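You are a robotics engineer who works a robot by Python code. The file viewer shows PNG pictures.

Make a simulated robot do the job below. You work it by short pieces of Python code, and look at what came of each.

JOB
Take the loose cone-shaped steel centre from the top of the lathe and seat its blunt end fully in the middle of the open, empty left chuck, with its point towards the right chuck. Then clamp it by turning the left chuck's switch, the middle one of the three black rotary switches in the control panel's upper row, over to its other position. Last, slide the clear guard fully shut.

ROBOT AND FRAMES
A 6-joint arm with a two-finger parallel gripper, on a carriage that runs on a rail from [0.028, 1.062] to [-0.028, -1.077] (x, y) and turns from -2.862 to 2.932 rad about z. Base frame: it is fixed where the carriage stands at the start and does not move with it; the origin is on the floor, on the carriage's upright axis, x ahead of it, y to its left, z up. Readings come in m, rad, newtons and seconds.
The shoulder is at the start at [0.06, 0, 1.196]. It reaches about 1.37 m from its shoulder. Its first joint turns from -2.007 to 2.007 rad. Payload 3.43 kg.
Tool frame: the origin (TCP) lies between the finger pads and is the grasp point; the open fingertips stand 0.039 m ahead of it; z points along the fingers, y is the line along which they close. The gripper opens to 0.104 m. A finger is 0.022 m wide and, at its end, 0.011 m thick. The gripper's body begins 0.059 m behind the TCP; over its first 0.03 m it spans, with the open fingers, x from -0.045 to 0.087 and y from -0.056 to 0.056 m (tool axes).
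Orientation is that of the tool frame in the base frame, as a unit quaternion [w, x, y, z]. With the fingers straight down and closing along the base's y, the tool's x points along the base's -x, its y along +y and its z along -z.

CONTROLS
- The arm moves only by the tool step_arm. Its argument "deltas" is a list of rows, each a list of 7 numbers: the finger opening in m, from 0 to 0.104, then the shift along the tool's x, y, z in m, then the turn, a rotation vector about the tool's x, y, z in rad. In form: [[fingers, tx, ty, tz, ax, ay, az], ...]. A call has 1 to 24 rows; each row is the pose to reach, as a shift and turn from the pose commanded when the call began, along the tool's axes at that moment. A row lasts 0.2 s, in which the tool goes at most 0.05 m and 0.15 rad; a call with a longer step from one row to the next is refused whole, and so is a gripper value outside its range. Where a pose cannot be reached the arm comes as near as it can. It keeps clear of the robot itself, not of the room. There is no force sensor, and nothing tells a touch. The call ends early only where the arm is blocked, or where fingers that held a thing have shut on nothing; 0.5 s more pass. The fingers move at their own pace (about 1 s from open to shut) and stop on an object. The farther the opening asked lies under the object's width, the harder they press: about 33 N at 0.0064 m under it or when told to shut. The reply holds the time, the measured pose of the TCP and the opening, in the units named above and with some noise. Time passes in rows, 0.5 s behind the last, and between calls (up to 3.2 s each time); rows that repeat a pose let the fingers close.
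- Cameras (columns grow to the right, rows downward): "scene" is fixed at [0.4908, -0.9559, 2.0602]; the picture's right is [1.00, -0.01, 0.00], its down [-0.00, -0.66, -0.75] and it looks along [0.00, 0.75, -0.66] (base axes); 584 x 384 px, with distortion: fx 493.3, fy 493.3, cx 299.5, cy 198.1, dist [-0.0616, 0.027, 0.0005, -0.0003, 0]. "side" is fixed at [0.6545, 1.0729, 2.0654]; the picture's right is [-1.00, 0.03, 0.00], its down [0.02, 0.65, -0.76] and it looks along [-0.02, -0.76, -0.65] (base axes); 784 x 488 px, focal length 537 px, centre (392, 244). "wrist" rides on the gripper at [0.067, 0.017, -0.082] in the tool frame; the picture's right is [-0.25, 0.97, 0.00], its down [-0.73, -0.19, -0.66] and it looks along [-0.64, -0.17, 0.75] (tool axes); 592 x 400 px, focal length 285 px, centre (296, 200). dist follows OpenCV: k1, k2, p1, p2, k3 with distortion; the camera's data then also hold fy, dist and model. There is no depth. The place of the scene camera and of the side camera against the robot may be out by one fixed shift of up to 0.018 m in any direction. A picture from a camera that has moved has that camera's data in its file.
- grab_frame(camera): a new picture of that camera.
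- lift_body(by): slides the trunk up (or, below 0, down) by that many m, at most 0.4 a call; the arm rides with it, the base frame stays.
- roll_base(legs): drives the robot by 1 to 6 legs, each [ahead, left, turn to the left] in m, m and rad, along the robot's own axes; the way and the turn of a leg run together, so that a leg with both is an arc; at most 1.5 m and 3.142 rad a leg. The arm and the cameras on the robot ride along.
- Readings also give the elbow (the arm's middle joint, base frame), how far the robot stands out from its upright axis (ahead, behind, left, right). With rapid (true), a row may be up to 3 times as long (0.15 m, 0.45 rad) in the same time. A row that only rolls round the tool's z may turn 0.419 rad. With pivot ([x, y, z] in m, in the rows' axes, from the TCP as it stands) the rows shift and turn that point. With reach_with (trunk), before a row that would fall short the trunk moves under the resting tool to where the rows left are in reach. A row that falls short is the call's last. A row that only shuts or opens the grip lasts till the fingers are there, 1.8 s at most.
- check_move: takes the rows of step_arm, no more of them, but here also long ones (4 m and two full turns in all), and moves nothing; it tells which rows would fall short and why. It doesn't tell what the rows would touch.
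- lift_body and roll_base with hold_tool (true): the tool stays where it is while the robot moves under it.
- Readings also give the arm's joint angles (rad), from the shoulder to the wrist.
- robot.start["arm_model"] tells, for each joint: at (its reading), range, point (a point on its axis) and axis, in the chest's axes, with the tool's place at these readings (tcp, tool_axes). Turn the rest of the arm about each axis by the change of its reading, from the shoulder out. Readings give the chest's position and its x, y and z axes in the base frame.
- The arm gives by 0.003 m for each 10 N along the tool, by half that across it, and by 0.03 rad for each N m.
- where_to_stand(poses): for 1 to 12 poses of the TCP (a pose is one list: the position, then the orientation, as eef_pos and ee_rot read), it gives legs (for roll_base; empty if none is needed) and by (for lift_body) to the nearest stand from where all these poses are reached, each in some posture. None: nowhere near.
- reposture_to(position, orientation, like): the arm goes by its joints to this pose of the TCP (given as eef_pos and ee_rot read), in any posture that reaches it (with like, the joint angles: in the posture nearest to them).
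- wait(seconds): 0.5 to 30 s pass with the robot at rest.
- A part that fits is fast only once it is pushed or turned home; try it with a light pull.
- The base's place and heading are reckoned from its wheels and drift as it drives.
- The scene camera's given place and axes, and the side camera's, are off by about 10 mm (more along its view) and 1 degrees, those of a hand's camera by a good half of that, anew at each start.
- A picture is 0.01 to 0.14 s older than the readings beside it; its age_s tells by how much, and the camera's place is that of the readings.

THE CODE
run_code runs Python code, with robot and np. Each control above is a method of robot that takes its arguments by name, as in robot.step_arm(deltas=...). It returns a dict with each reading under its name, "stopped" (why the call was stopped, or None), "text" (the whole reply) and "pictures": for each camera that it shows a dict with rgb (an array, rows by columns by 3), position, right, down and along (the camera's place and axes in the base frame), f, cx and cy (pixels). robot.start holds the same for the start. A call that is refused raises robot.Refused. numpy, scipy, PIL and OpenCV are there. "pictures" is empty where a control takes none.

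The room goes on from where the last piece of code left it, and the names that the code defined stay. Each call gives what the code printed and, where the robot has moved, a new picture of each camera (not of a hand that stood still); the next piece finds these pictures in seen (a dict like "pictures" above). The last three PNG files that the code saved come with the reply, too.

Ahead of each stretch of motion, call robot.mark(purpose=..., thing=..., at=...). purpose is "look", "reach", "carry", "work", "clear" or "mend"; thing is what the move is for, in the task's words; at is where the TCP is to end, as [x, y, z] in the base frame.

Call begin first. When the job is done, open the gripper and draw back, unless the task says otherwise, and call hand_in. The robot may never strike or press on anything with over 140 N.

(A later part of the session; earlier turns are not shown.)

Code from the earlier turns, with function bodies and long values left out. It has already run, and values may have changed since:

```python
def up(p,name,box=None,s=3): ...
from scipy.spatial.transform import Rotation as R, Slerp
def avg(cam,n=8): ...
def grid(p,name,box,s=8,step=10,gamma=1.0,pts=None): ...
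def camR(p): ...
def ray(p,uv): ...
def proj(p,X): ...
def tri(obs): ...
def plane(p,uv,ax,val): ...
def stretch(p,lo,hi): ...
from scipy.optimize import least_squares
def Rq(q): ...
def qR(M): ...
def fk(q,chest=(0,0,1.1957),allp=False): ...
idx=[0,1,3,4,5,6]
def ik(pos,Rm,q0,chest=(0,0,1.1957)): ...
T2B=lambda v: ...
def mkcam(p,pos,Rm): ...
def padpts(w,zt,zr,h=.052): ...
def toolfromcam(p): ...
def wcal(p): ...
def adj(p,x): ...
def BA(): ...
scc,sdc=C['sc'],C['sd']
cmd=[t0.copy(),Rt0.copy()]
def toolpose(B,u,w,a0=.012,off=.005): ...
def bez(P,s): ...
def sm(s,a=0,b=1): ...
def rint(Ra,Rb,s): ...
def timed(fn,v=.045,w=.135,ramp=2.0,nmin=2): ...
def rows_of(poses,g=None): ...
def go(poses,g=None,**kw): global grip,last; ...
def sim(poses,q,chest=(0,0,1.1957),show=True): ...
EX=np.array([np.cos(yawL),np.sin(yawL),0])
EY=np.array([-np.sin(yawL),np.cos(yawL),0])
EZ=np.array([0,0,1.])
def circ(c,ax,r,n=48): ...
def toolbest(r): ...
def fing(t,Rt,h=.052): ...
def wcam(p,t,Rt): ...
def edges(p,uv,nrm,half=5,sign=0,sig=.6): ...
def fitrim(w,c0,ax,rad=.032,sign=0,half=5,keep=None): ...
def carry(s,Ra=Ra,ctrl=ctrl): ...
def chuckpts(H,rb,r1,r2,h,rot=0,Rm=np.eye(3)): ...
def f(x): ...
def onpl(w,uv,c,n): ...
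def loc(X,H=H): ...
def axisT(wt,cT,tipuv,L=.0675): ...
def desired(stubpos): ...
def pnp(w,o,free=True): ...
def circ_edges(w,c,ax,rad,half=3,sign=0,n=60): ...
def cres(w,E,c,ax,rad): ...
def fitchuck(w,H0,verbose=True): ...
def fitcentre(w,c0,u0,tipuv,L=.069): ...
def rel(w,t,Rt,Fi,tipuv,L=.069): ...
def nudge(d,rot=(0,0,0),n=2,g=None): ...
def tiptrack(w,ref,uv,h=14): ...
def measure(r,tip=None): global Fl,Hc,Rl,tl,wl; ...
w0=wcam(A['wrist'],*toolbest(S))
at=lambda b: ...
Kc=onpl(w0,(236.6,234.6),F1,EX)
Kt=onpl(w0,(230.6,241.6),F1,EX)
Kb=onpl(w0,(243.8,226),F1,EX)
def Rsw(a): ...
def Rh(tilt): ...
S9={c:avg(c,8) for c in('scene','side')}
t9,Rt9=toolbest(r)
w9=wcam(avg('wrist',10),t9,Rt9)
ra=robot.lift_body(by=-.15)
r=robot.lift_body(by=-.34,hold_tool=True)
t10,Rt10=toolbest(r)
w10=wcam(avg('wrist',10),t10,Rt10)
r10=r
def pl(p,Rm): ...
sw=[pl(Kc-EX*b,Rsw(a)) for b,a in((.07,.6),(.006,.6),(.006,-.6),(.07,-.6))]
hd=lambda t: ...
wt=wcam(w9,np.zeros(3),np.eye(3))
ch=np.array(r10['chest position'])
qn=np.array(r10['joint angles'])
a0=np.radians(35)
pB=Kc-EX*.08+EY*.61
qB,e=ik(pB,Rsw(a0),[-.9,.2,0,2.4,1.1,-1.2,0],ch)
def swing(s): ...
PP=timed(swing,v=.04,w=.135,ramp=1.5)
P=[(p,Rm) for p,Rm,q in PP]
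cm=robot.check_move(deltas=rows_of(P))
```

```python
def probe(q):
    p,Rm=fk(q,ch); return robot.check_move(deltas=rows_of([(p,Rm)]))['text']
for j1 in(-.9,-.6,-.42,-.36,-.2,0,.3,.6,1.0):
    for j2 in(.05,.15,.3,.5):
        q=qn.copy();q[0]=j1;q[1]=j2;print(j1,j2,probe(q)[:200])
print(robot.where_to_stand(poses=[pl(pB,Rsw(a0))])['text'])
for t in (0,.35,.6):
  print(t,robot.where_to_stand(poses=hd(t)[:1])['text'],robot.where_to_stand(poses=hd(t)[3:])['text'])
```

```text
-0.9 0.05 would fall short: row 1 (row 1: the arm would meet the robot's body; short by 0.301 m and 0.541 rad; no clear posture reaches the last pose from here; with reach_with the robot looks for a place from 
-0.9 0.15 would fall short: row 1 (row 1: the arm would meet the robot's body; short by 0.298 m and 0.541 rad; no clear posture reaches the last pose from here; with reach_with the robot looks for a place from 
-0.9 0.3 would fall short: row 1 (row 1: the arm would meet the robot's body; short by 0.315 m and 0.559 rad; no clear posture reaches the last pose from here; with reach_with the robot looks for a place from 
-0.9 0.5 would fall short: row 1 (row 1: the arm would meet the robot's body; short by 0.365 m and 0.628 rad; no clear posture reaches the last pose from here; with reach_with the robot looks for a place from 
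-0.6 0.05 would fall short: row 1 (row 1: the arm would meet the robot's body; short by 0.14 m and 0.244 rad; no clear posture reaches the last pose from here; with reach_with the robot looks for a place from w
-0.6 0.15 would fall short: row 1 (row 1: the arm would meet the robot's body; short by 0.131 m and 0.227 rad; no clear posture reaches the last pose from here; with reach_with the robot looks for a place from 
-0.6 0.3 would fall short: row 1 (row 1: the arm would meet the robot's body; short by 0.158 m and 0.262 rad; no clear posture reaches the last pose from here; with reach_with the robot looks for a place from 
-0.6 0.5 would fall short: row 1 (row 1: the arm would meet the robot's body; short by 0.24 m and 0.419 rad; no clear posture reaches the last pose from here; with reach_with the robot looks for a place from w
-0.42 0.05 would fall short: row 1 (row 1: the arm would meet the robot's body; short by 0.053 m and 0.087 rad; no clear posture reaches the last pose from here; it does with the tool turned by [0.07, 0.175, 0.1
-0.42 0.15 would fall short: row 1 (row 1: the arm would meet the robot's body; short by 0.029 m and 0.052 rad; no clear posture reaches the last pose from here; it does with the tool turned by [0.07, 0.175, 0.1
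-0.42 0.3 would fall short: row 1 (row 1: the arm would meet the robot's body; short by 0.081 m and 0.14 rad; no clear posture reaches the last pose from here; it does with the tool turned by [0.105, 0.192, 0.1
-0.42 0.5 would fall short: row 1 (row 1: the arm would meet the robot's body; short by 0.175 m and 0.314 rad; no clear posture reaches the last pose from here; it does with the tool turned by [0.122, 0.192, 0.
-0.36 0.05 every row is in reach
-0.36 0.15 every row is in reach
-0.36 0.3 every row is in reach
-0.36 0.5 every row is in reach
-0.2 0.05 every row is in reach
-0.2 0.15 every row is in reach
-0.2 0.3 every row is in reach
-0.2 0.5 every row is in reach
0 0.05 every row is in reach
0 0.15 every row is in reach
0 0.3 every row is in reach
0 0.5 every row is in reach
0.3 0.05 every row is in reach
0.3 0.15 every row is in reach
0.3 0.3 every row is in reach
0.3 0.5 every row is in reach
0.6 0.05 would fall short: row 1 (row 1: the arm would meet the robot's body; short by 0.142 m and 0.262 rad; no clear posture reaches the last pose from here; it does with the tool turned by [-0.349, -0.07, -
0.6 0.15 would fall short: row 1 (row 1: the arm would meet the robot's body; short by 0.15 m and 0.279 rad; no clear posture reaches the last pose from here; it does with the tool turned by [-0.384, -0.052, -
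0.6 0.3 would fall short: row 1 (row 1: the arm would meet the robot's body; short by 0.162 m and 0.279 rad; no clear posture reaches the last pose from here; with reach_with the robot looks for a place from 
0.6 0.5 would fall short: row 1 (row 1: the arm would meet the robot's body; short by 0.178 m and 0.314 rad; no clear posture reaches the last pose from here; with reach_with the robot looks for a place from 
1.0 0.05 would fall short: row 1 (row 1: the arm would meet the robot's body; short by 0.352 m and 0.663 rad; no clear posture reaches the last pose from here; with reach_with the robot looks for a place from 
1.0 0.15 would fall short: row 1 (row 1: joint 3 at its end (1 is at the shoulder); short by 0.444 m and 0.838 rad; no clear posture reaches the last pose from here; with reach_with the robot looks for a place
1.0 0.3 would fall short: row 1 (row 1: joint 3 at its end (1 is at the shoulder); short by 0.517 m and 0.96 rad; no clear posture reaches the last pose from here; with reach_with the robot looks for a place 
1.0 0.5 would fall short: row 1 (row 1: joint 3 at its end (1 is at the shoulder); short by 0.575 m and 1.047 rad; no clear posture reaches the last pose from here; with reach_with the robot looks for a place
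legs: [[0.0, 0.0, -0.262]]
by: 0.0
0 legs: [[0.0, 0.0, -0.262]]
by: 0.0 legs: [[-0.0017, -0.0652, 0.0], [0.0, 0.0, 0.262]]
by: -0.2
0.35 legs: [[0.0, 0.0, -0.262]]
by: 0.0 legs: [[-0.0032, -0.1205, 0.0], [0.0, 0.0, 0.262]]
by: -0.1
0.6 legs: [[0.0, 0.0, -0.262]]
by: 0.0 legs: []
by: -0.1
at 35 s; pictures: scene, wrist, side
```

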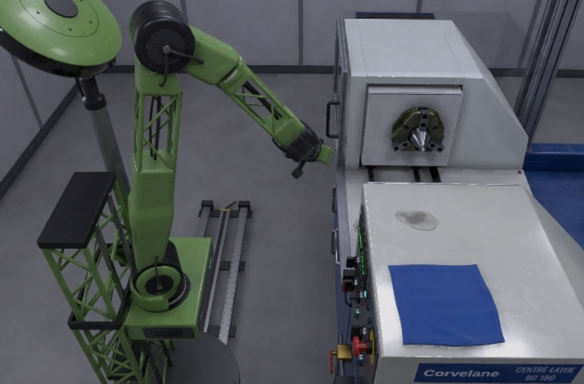

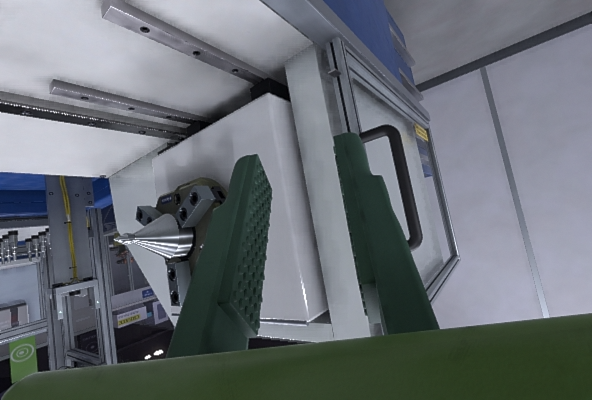

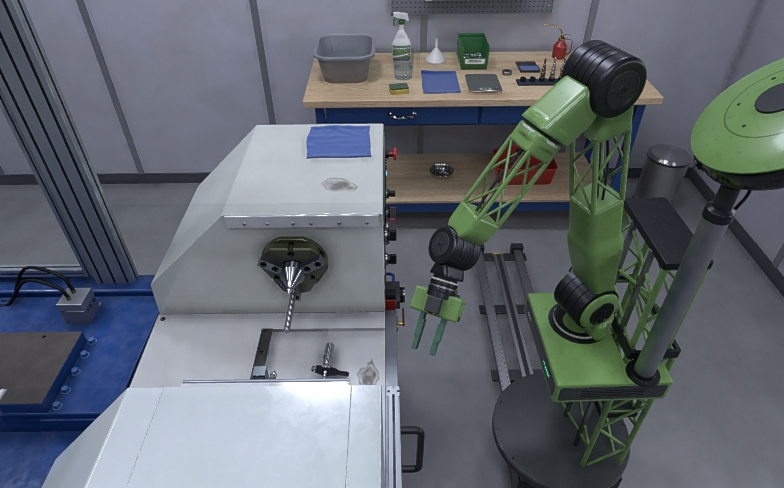

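```python
for j1 in(.33,.36,.38,.40,.45,-.37,-.38,-.39):
    q=qn.copy();q[0]=j1;print(j1,probe(q)[:90])
def Rz(a): return R.from_rotvec([0,0,a]).as_matrix()
def ikb(p,Rm,q,ch,th): return ik(Rz(-th)@(p-ch),Rz(-th)@Rm,q,np.zeros(3))
def fkb(q,ch,th):
    p,Rm=fk(q,np.zeros(3)); return Rz(th)@p+ch,Rz(th)@Rm
pB=Kc-EX*.075+EY*.63
for th in(.55,.6,.62,.65):
    print(th,ikb(cmd[0],cmd[1],qn+[th,0,0,0,0,0,0],ch,th),ikb(pB,Rsw(a0),qB+[th,0,0,0,0,0,0],ch,th))
for yc in(-.42,):
  c_=np.array([yc*.0262,yc,ch[2]]);q=[0,.5,0,2,1.1,-1.4,0]
  for y,b in((.54,.07),(.54,0),(.4,0),(.2,0),(0,0),(-.02,0),(0,.07)):
    q,e=ikb(np.array([.573-b+(y-.54)*.0262,y,1.1]),Rh(0),q,c_,.98); print(y,b,q,round(e,4))
```

```text
0.33 every row is in reach
0.36 every row is in reach
0.38 would fall short: row 1 (row 1: the arm would meet the robot's body; short by 0.007 m and 
0.4 would fall short: row 1 (row 1: the arm would meet the robot's body; short by 0.021 m and 
0.45 would fall short: row 1 (row 1: the arm would meet the robot's body; short by 0.055 m and 
-0.37 every row is in reach
-0.38 would fall short: row 1 (row 1: the arm would meet the robot's body; short by 0.006 m and 
-0.39 would fall short: row 1 (row 1: the arm would meet the robot's body; short by 0.011 m and 
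0.55 (array([ 0.2618,  0.1391,  0.    ,  2.3727,  1.4989,  0.5214, -2.1297]), np.float64(3.5125881083631026e-10)) (array([-0.3856,  0.4617,  0.    ,  2.5254,  0.9676, -1.4827,  0.4837]), np.float64(8.410225058624718e-13))
0.6 (array([ 0.3182,  0.1401,  0.    ,  2.3712,  1.4934,  0.5252, -2.1294]), np.float64(6.984406074929589e-10)) (array([-0.3295,  0.4611,  0.    ,  2.5275,  0.9615, -1.4829,  0.4856]), np.float64(7.196459048390616e-12))
0.62 (array([ 0.3407,  0.1406,  0.    ,  2.3705,  1.4912,  0.5267, -2.1292]), np.float64(9.007583116177652e-10)) (array([-0.3071,  0.4609,  0.    ,  2.5283,  0.959 , -1.4829,  0.4863]), np.float64(1.709642369190384e-11))
0.65 (array([ 0.3745,  0.1413,  0.    ,  2.3694,  1.4879,  0.5289, -2.1288]), np.float64(1.2946909691164605e-09)) (array([-0.2734,  0.4607,  0.    ,  2.5294,  0.9552, -1.4829,  0.4873]), np.float64(4.986707762326578e-11))
0.54 0.07 [-0.3079  0.8804  0.      1.3489  1.4117 -1.3687 -0.8961] 0.0
0.54 0 [-0.239   0.9103  0.      1.2765  1.3783 -1.3067 -0.9292] 0.0
0.4 0 [-0.1858  0.7509  0.      1.667   1.2811 -1.3235 -0.6874] 0.0
0.2 0 [-0.0739  0.5815  0.      2.1033  1.1239 -1.3615 -0.4091] 0.0
0 0 [ 0.1177  0.4612  0.      2.459   0.9007 -1.4319 -0.173 ] 0.0
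-0.02 0 [ 0.144   0.452   0.      2.4906  0.8722 -1.4419 -0.152 ] 0.0
0 0.07 [-0.      0.4368  0.      2.5461  1.0121 -1.4862 -0.1344] 0.0
at 35 s; pictures: scene, wrist, side
```

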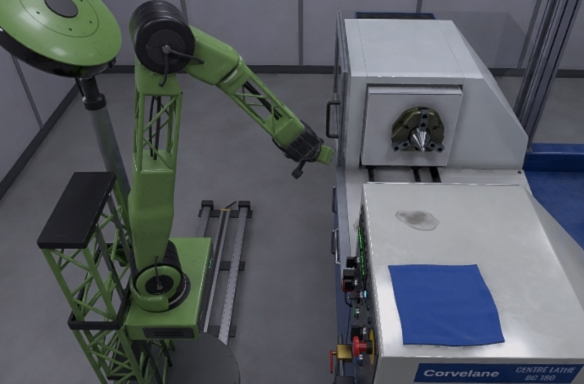

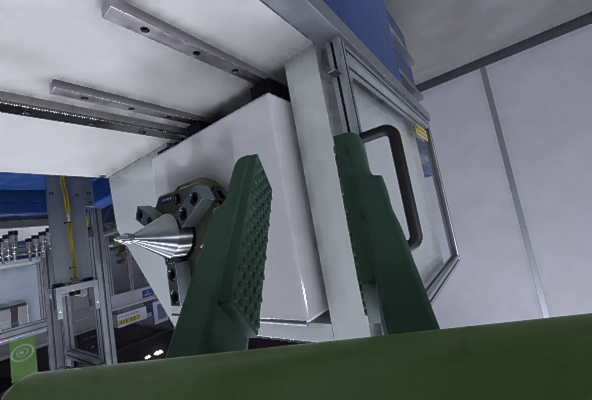

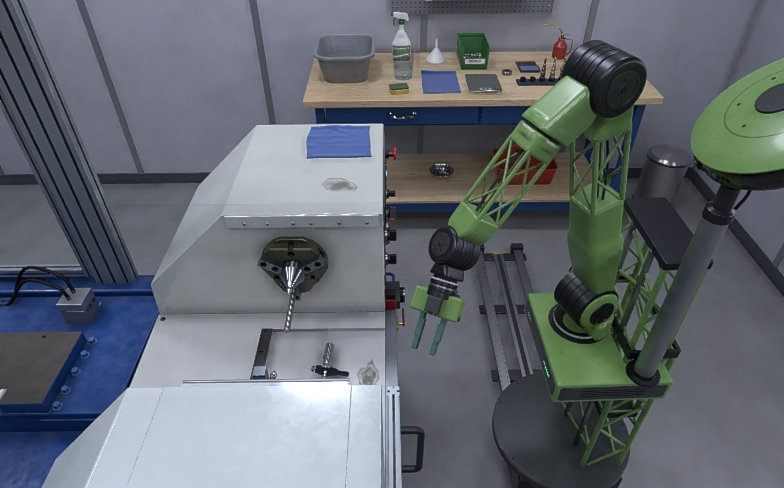

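```python
r=robot.roll_base(legs=[[0,0,.605]],hold_tool=True); print(r['text'])
def chestR(r):
    M=np.array(r['chest axes']).T; th=r['robot x, y, heading'][2]
    if np.linalg.norm(M.T-Rz(th))<np.linalg.norm(M-Rz(th)): M=M.T
    return R.from_matrix(M).as_matrix()
def toolbest(r):
    pf,Rf=fk(r['joint angles'],np.zeros(3)); M=chestR(r); pf=M@pf+r['chest position']; Rf=M@Rf
    L=[(pf,Rf),(pf,Rf),(np.array(r['eef_pos']),Rq(r['ee_rot']))]
    return np.mean([l[0] for l in L],0),R.from_matrix([l[1] for l in L]).mean().as_matrix()
cmd[0],cmd[1]=toolbest(r); print(cmd[0])
ch=np.array(r['chest position']); qn=np.array(r['joint angles']); M=chestR(r); th=np.arctan2(M[1,0],M[0,0])
qB,e=ikb(pB,Rsw(a0),[-.3,.46,0,2.5,1,-1.5,.5],ch,th); print(th,qB,e)
def swing(s):
    q=qn+(qB-qn)*s; b=np.sin(np.pi*s**.7); q[3]-=.2*b; q[1]-=.03*b
    p,Rm=fkb(q,ch,th); return p+(1-s)*(cmd[0]-fkb(qn,ch,th)[0]),Rm,q
for w_ in(.145,.14,.135,.128):
    PP=timed(swing,v=.04,w=w_,ramp=1.5); P=[(p,Rm) for p,Rm,q in PP]
    print(w_,np.array([q[5] for p,Rm,q in PP]).round(2))
    print(robot.check_move(deltas=rows_of(P+[(pB+EX*.07,Rsw(a0)),(pB+EX*.07,Rsw(-.8))]))['text'])
for p,Rm,q in PP: print(p,q[idx].round(2))
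```

```text
t: 40.0
eef_pos: [0.5513, 0.289, 1.1187]
ee_rot: [0.319, -0.482, 0.793, 0.193]
width: 0.0318
joint angles: [0.326, 0.143, 0.0, 2.374, 1.496, 0.531, -2.138]
elbow: [0.1862, 0.0722, 1.6185]
trunk travel left (down, up): [-0.557, 0.433]
robot x, y, heading: [0.0005, 0.0022, 0.604]
stands out: [0.869, 0.878, 1.125, 1.137]
chest position: [-0.0006, 0.0, 0.9413]
chest axes: [[0.8239, 0.5667, 0.0], [-0.5667, 0.8239, 0.0001], [0.0001, 0.0, 1.0]]
[0.5509 0.289  1.1174]
0.6025088154956217 [-0.327   0.4611  0.      2.5276  0.9614 -1.4829  0.4856] 6.479266569400532e-08
0.145 [ 0.51  0.41  0.28  0.15  0.03 -0.1  -0.23 -0.37 -0.51 -0.65 -0.8  -0.94 -1.08 -1.21 -1.34 -1.45 -1.48]
every row is in reach
0.14 [ 0.51  0.41  0.29  0.17  0.06 -0.06 -0.19 -0.31 -0.44 -0.57 -0.71 -0.84 -0.98 -1.11 -1.23 -1.35 -1.45 -1.48]
every row is in reach
0.135 [ 0.51  0.41  0.29  0.17  0.05 -0.07 -0.19 -0.31 -0.44 -0.57 -0.71 -0.84 -0.98 -1.11 -1.23 -1.35 -1.45 -1.48]
every row is in reach
0.128 [ 0.51  0.41  0.3   0.19  0.08 -0.03 -0.15 -0.26 -0.38 -0.51 -0.63 -0.76 -0.89 -1.01 -1.13 -1.25 -1.35 -1.45 -1.48]
every row is in reach
[0.5613 0.2919 1.1249] [ 0.32  0.14  2.35  1.49  0.51 -2.12]
[0.5896 0.3001 1.1361] [ 0.29  0.15  2.3   1.46  0.41 -1.98]
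[0.6107 0.3068 1.1391] [ 0.25  0.16  2.26  1.43  0.3  -1.84]
[0.6261 0.3124 1.1382] [ 0.22  0.17  2.24  1.41  0.19 -1.69]
[0.6376 0.3173 1.1348] [ 0.18  0.19  2.23  1.38  0.08 -1.55]
[0.6457 0.3215 1.1296] [ 0.14  0.2   2.22  1.35 -0.03 -1.4 ]
[0.6508 0.3254 1.1231] [ 0.11  0.22  2.23  1.32 -0.15 -1.25]
[0.653  0.329  1.1159] [ 0.07  0.24  2.24  1.29 -0.26 -1.1 ]
[0.6524 0.3327 1.1083] [ 0.03  0.26  2.25  1.25 -0.38 -0.95]
[0.649  0.3365 1.101 ] [-0.01  0.28  2.27  1.22 -0.51 -0.79]
[0.6428 0.3409 1.0944] [-0.05  0.3   2.29  1.19 -0.63 -0.62]
[0.6341 0.3461 1.089 ] [-0.09  0.32  2.32  1.15 -0.76 -0.46]
[0.623  0.3523 1.0854] [-0.13  0.35  2.36  1.12 -0.89 -0.29]
[0.61   0.3597 1.0835] [-0.17  0.37  2.39  1.09 -1.01 -0.13]
[0.5955 0.3681 1.0833] [-0.21  0.39  2.42  1.06 -1.13  0.03]
[0.5797 0.3775 1.0846] [-0.25  0.42  2.46  1.02 -1.25  0.18]
[0.563  0.3875 1.0869] [-0.29  0.44  2.49  1.   -1.35  0.32]
[0.547  0.3971 1.0899] [-0.32  0.45  2.52  0.97 -1.45  0.44]
[0.5411 0.4006 1.091 ] [-0.33  0.46  2.53  0.96 -1.48  0.49]
at 40 s; pictures: scene, wrist, side
```

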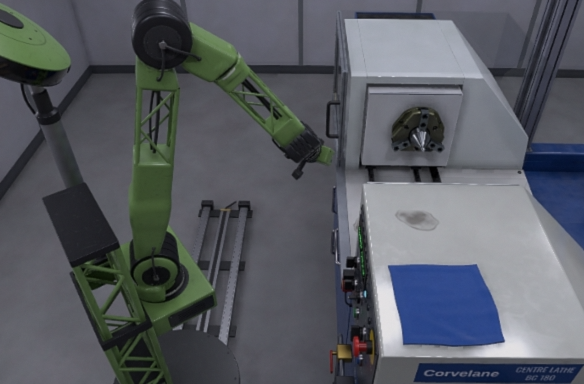

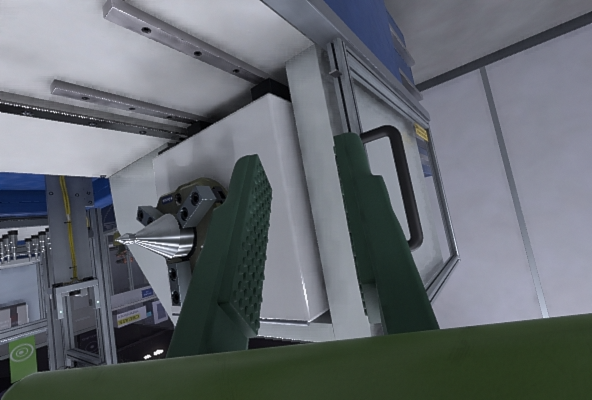

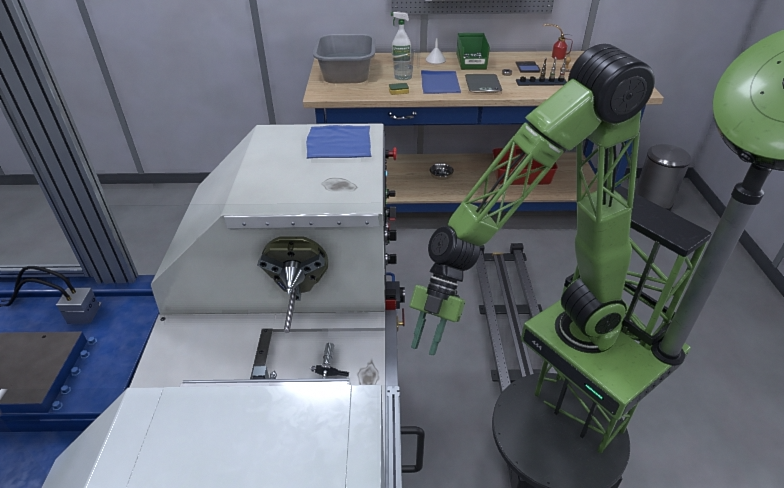

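```python
P=[(p,Rm) for p,Rm,q in timed(swing,v=.04,w=.14,ramp=1.5)]
r=go(P)
ok=r['stopped'] is None and np.linalg.norm(np.array(r['eef_pos'])-pB)<.006 and r['joint angles'][5]<0
print(ok)
def roll(dy,turn=0,**kw):
    th=last['robot x, y, heading'][2]; v=Rz(-th)@(EY*dy); legs=[[float(v[0]),float(v[1]),0.]]+([[0,0,turn]] if turn else [])
    r=robot.roll_base(legs=legs,**kw); print(r['text']); cmd[0],cmd[1]=toolbest(r); return r
if ok:
    r=last=roll(-.63)
    t11,Rt11=toolbest(r); A11={c:avg(c,10) for c in('wrist','scene','side')}; w11=wcam(A11['wrist'],t11,Rt11)
    grid(w11,'a.png',(150,0,450,300),s=5,gamma=.55,pts=proj(w11,[Kc,Kt,Kb]))
```

```text
t: 44.2
eef_pos: [0.5423, 0.4001, 1.0926]
ee_rot: [0.678, 0.222, 0.67, 0.205]
width: 0.0318
joint angles: [-0.328, 0.463, 0.0, 2.525, 0.963, -1.487, 0.487]
elbow: [0.2577, 0.3115, 1.5393]
joints allow a turn about the tool's z of: [2.443, -3.491]
trunk travel left (down, up): [-0.557, 0.433]
robot x, y, heading: [0.0005, 0.0022, 0.604]
stands out: [0.869, 0.878, 1.125, 1.137]
chest position: [-0.0008, 0.0001, 0.9413]
chest axes: [[0.8239, 0.5667, 0.0001], [-0.5667, 0.8239, 0.0], [-0.0001, 0.0, 1.0]]
cmd [0.5411 0.4006 1.091 ] [0.6771 0.2214 0.6715 0.2038] stopped None
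True
t: 47.8
eef_pos: [0.5258, -0.2279, 1.092]
ee_rot: [0.678, 0.222, 0.67, 0.205]
width: 0.0318
joint angles: [-0.328, 0.463, 0.0, 2.527, 0.962, -1.487, 0.487]
elbow: [0.243, -0.3148, 1.537]
trunk travel left (down, up): [-0.557, 0.433]
robot x, y, heading: [-0.0158, -0.6309, 0.601]
stands out: [1.237, 0.508, 1.633, 0.629]
chest position: [-0.0168, -0.6273, 0.9426]
chest axes: [[0.8244, 0.5661, -0.0001], [-0.5661, 0.8244, -0.0001], [0.0, 0.0001, 1.0]]
at 48 s; pictures: scene, wrist, side, a.png
```

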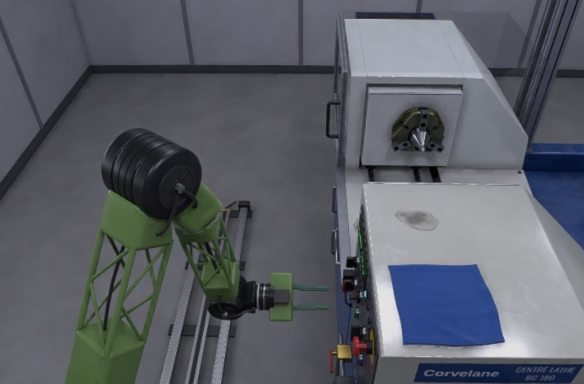

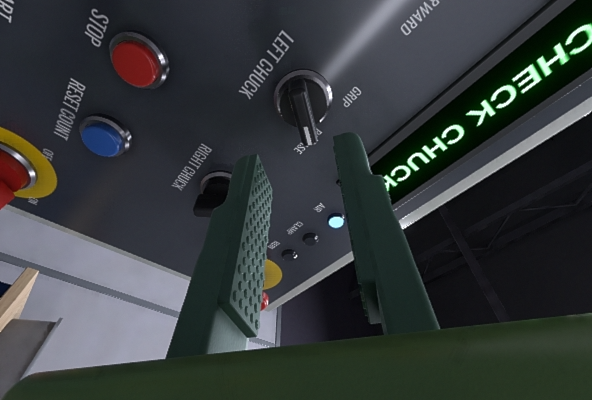

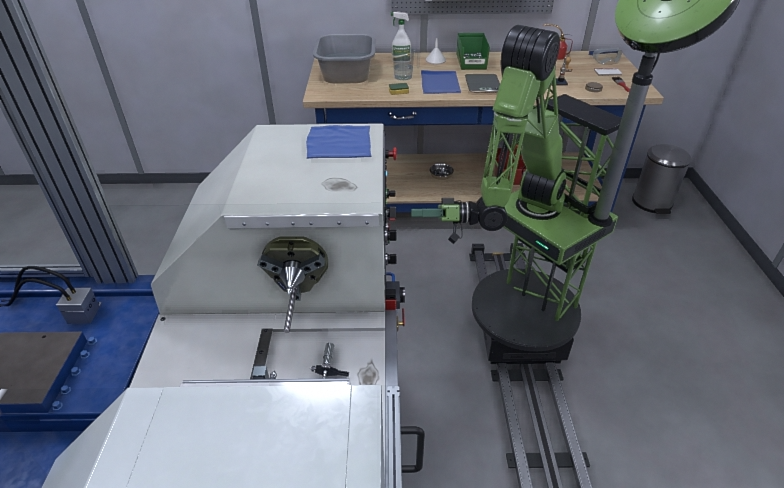

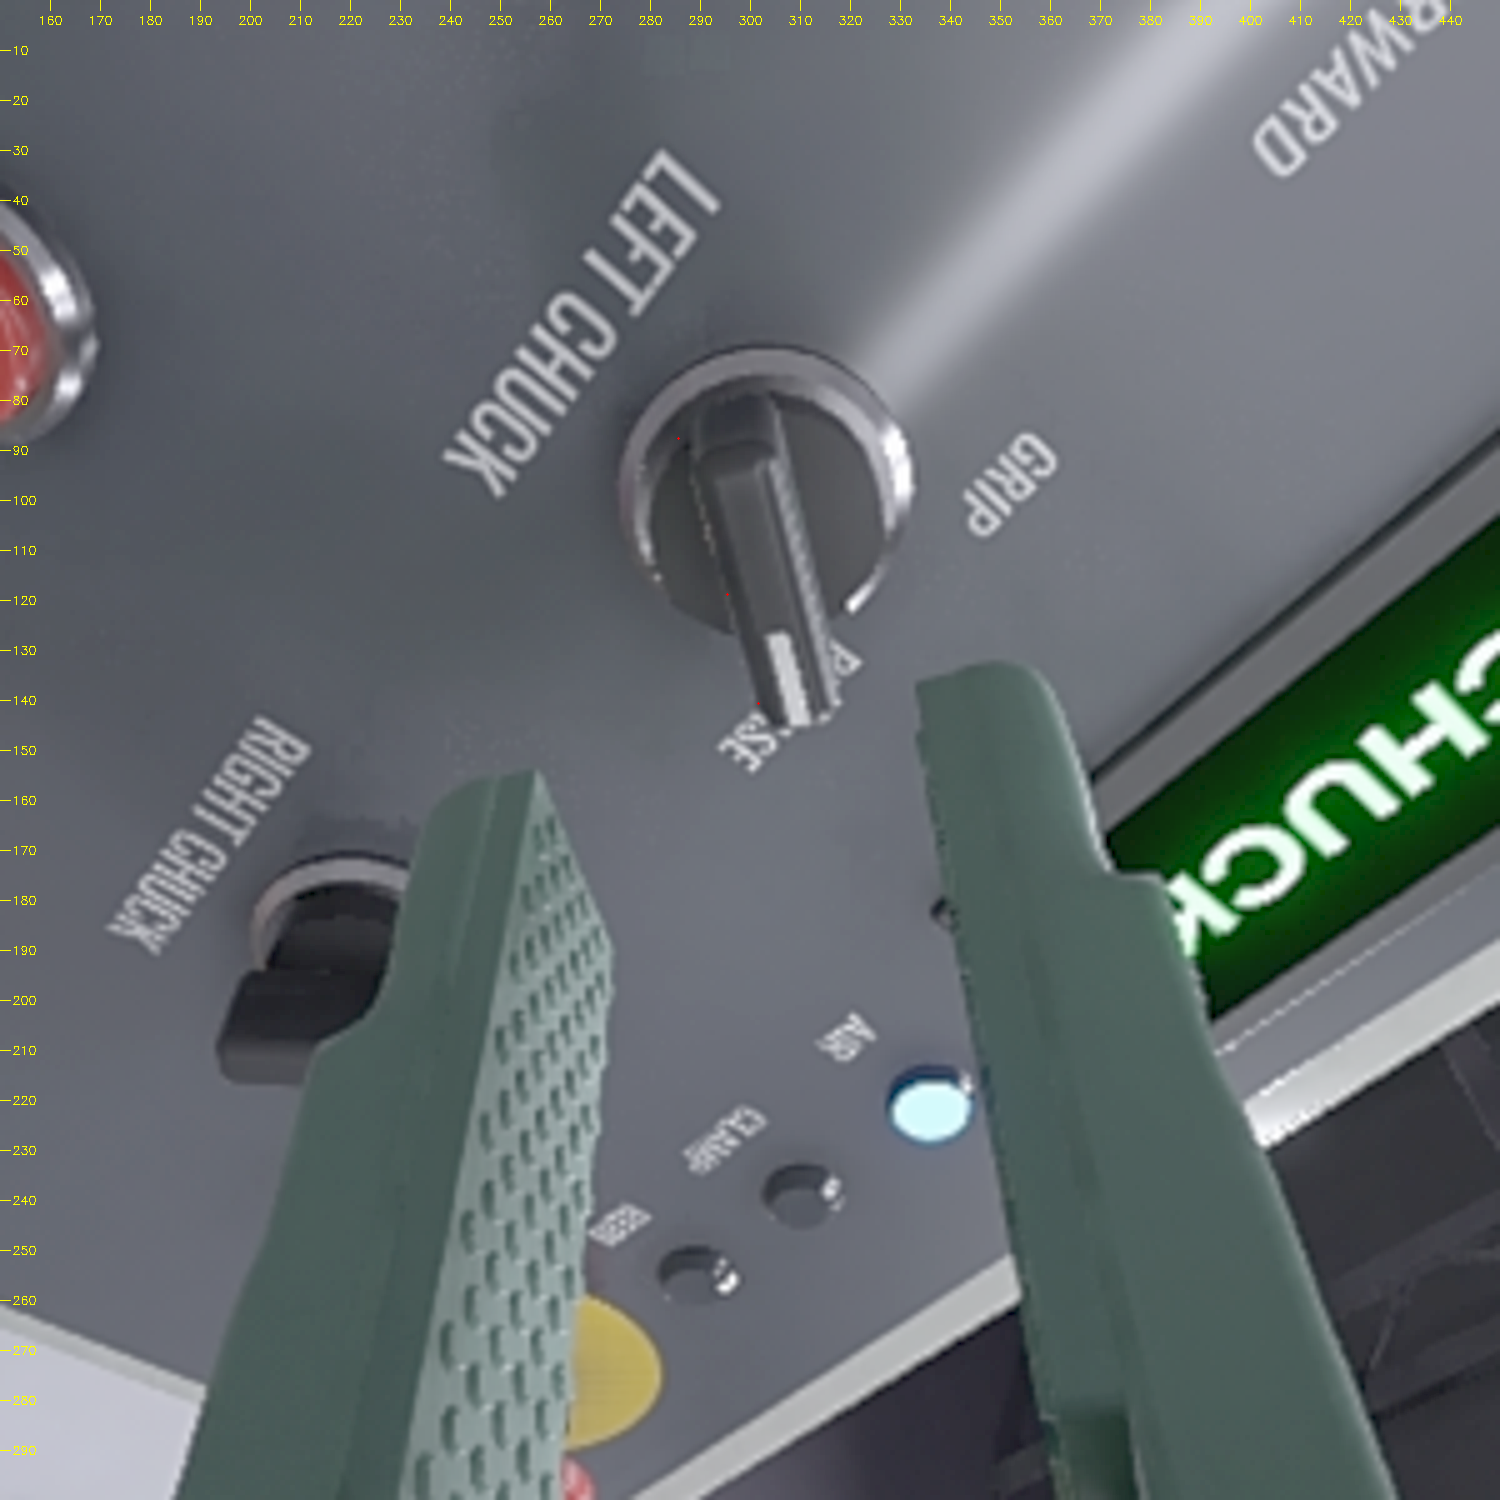

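```python
print('top',tri([(w0,(230.6,241.6)),(w11,(309.5,145))]),'bot',tri([(w0,(243.8,226)),(w11,(297.3,91.5))]),'inner',tri([(w0,(236.6,234.6)),(w11,(305.3,126.5))]))
print('lamp',tri([(w0,(195,307.5)),(w11,(336,222))]),'GRIP',tri([(w0,(257,254.7)),(w11,(352,97))]))
print('stop',tri([(w0,(229.5,211.5)),(w11,(133.5,65))]))
for xf in(.597,.600):
    Pf=np.array([xf,-.23,1.09]); a=onpl(w11,(309.5,145),Pf,EX);b=onpl(w11,(297.3,91.5),Pf,EX)
    print(xf,(a+b)/2,np.linalg.norm(a-b),np.degrees(np.arctan2(-(a-b)@EY,(a-b)[2])),'thick',np.linalg.norm(onpl(w11,(295,115),Pf,EX)-onpl(w11,(308.7,112),Pf,EX)))
for xp in(.624,.628):
    c0=onpl(w11,(303.5,98.5),np.array([xp,-.23,1.09]),EX); E=circ_edges(w11,c0,EX,.0178,3,0,60); E=E[E[:,1]<112]
    s=least_squares(lambda x:cres(w11,E,c0+EY*x[0]+EZ*x[1],EX,x[2]),[0,0,.0178],loss='cauchy',x_scale=1e-3); cc=c0+EY*s.x[0]+EZ*s.x[1]; print('ring',cc,s.x[2])
    g=onpl(w11,(352,97),c0,EX)-cc; print('GRIP at',np.degrees(np.arctan2(-g@EY,g[2])))
print('bar foot',onpl(w11,(297,78.5),b,EZ))
mod=np.array([t11+Rt11@[sx*.0108,sy*yy,.0256] for sx in(-1,1) for sy in(-1,1) for yy in(.016,.026)])
grid(A11['scene'],'a.png',(300,255,380,335),s=11,gamma=.55,pts=proj(scc,mod))
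grid(A11['side'],'b.png',(375,180,440,245),s=13,gamma=.55,pts=proj(sdc,mod))
```

```text
top (array([ 0.5955, -0.2367,  1.107 ]), [array([-0.2,  0. ]), array([ 0.2, -0.4])]) bot (array([ 0.5955, -0.2174,  1.0808]), [array([ 0.2, -0. ]), array([-0.2,  0.5])]) inner (array([ 0.5945, -0.2282,  1.0965]), [array([-0.5,  0.1]), array([ 0.6, -1.4])])
lamp (array([ 0.6224, -0.2925,  1.1893]), [array([0.3, 0. ]), array([-0.2,  0.4])]) GRIP (array([ 0.6274, -0.2066,  1.1174]), [array([-0.2,  0. ]), array([ 0.2, -0.4])])
stop (array([ 0.6159, -0.2717,  1.0056]), [array([-0.2,  0. ]), array([ 0.2, -0.5])])
0.597 [ 0.5971 -0.2276  1.0944] 0.033032938089610324 36.79727158996887 thick 0.007818364554448827
0.6 [ 0.6    -0.2287  1.0954] 0.03368689330983463 36.797271589968986 thick 0.00797314522518802
ring [ 0.6241 -0.2276  1.094 ] 0.018298864125849933
GRIP at -43.56421347148012
ring [ 0.628  -0.2288  1.0951] 0.01869964147832013
GRIP at -43.60653821990763
bar foot [ 0.6215 -0.2193  1.0819]
at 48 s; pictures: a.png, b.png
```

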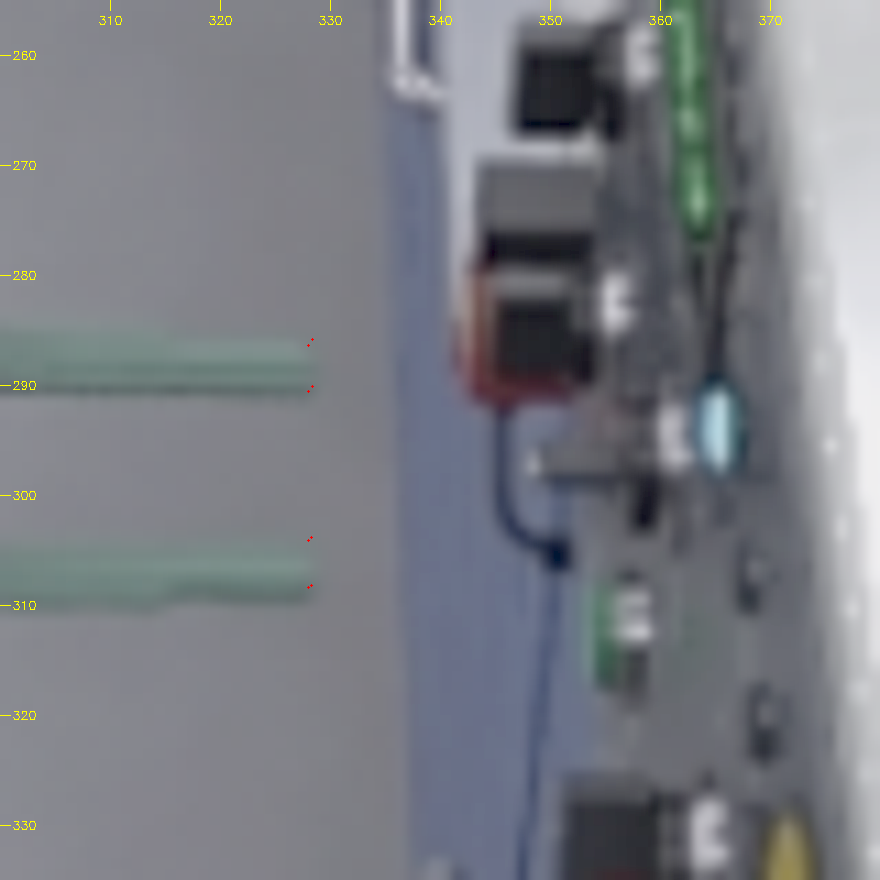

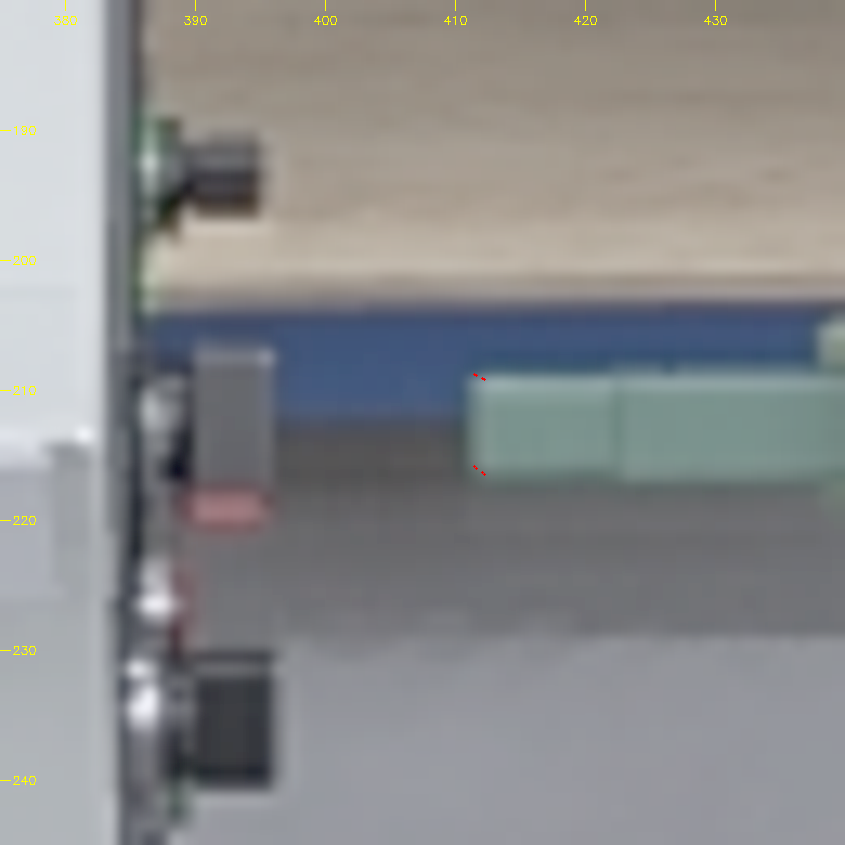

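```python
Pf=np.array([.596,-.23,1.09]); a=onpl(w11,(210,217),Pf,EX);b=onpl(w11,(198,216.7),Pf,EX); print('right switch',np.degrees(np.arctan2(-(a-b)@EY,(a-b)[2])))
Kc=np.array([.596,-.2273,1.094]); a0=np.radians(36.8)
pS=Kc-EX*.008
robot.mark(purpose='reach',thing="left chuck's switch",at=[float(v) for v in pS])
pa,Ra=cmd[0].copy(),cmd[1].copy()
P=timed(lambda s:(bez([pa,pS-EX*.03,pS],s),rint(Ra,Rsw(a0),sm(s,0,.6))),v=.022)
r=go(P,np.linspace(.032,.02,len(P)+1)[1:])
t12,Rt12=toolbest(r); A12={c:avg(c,10) for c in('wrist','side')}; w12=wcam(A12['wrist'],t12,Rt12)
dk=EZ*np.cos(a0)-EY*np.sin(a0)
grid(w12,'a.png',(220,70,390,250),s=7,gamma=.5,pts=proj(w12,[Kc,Kc+dk*.0165,Kc-dk*.0165]+[t12+Rt12@[x,0,.008] for x in(-.02,.02,.025)]))
grid(A12['side'],'b.png',(375,180,440,245),s=13,gamma=.55)
```

```text
right switch -38.061068780339774
t: 49.1
eef_pos: [0.5876, -0.2274, 1.0943]
ee_rot: [0.675, 0.234, 0.666, 0.215]
width: 0.0195
joint angles: [-0.229, 0.482, 0.0, 2.442, 0.873, -1.433, 0.48]
elbow: [0.2772, -0.3269, 1.5307]
joints allow a turn about the tool's z of: [2.443, -3.491]
trunk travel left (down, up): [-0.557, 0.433]
robot x, y, heading: [-0.0158, -0.6314, 0.601]
stands out: [1.237, 0.508, 1.634, 0.629]
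chest position: [-0.0167, -0.6278, 0.9426]
chest axes: [[0.8244, 0.566, -0.0001], [-0.566, 0.8244, 0.0], [0.0001, 0.0, 1.0]]
cmd [ 0.588  -0.2271  1.094 ] [0.6738 0.232  0.668  0.2144] stopped None
at 49 s; pictures: scene, wrist, side, a.png, b.png
```

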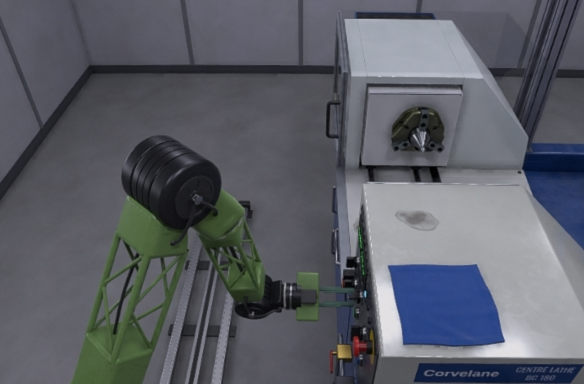

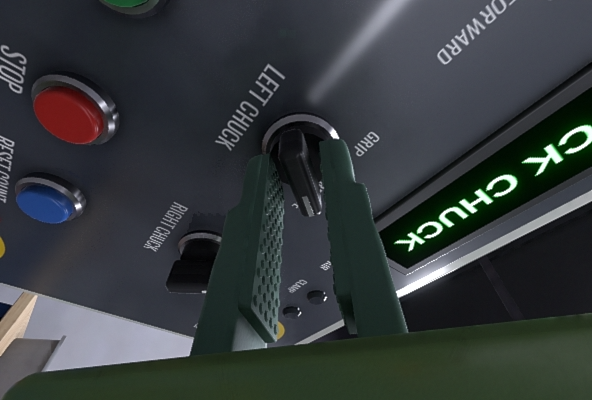

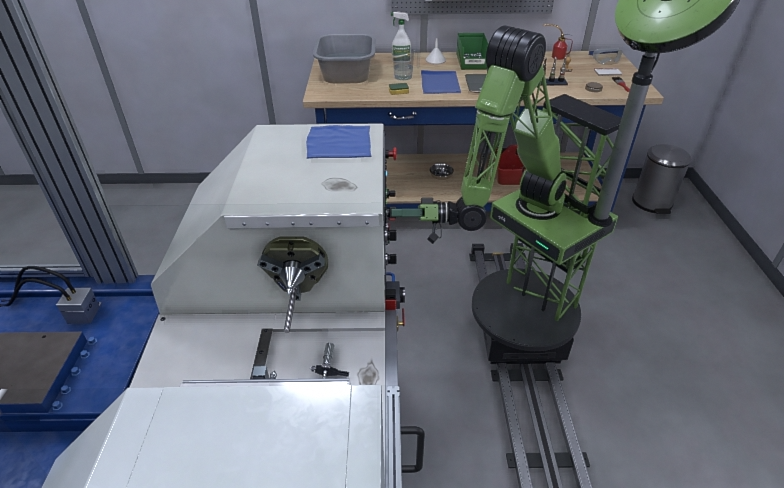

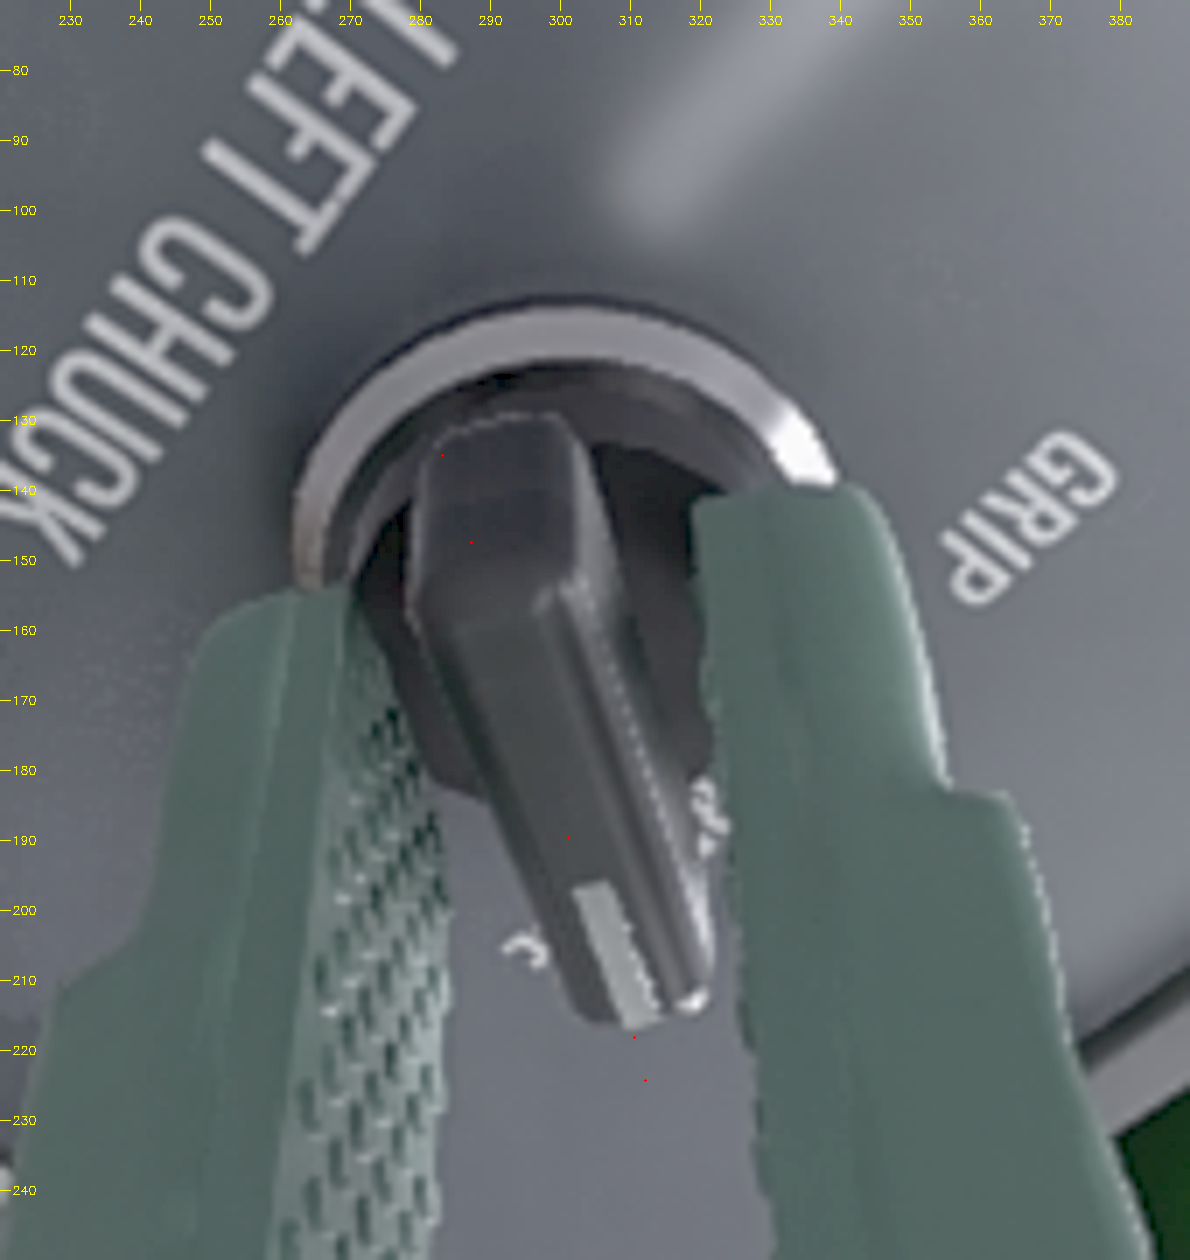

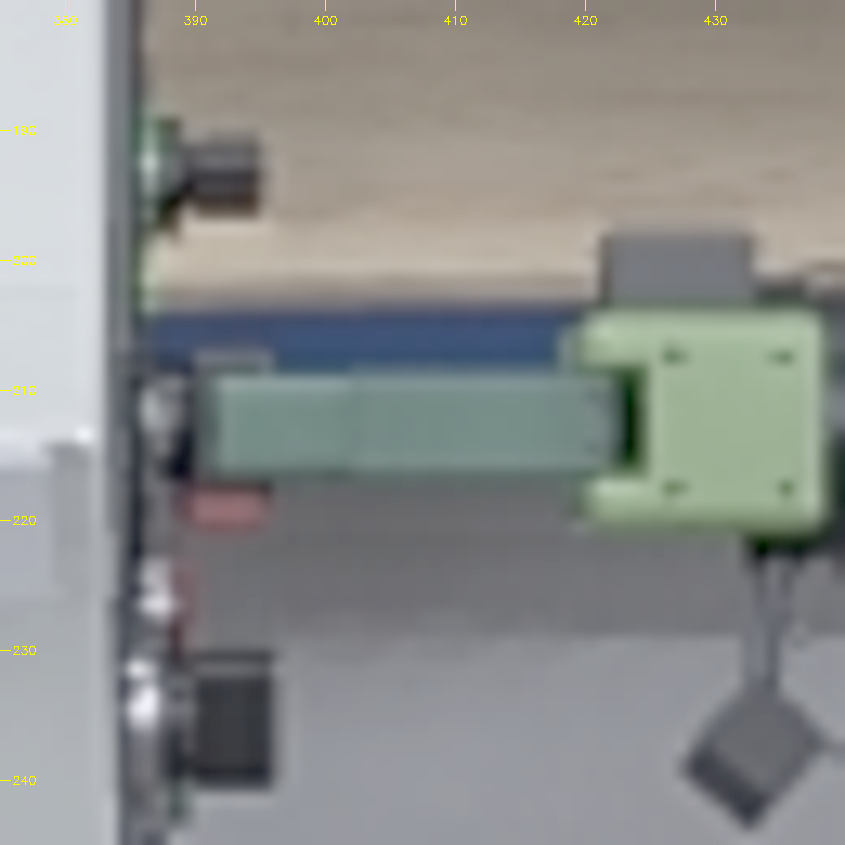

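```python
robot.mark(purpose='work',thing="turn the left chuck's switch from RELEASE to GRIP",at=[float(v) for v in pS])
a1=np.radians(-38)
P=[(pS,Rsw(a0))]+timed(lambda s:(pS,Rsw(a0+(a1-a0)*s)),w=.22,ramp=2)
r=go(P,.003)
t13,Rt13=toolbest(r); A13={c:avg(c,10) for c in('wrist','scene')}; w13=wcam(A13['wrist'],t13,Rt13)
x=-Rt13[:,0]; print('tool angle',np.degrees(np.arctan2(-x@EY,x[2])))
grid(w13,'a.png',(0,0,592,400),s=3,gamma=.6,step=50)
im=np.concatenate([S9['scene']['rgb'][95:165,380:460],A13['scene']['rgb'][95:165,380:460]],1)
up((255*(im/255)**.6).astype(np.uint8),'b.png',s=10)
```

```text
t: 51.7
eef_pos: [0.5875, -0.2286, 1.0944]
ee_rot: [0.668, -0.217, 0.673, -0.234]
width: 0.0106
joint angles: [-0.227, 0.478, 0.0, 2.445, 0.866, -1.429, -0.813]
elbow: [0.2762, -0.3308, 1.5342]
joints allow a turn about the tool's z of: [3.84, -2.094]
trunk travel left (down, up): [-0.557, 0.433]
robot x, y, heading: [-0.0159, -0.6314, 0.601]
stands out: [1.237, 0.508, 1.634, 0.629]
chest position: [-0.0169, -0.6273, 0.9416]
chest axes: [[0.8244, 0.566, 0.0001], [-0.566, 0.8244, 0.0002], [0.0, -0.0002, 1.0]]
cmd [ 0.588  -0.2271  1.094 ] [ 0.6655 -0.2214  0.6715 -0.2389] stopped None
tool angle -37.09872761965521
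at 52 s; pictures: scene, wrist, side, a.png, b.png
```

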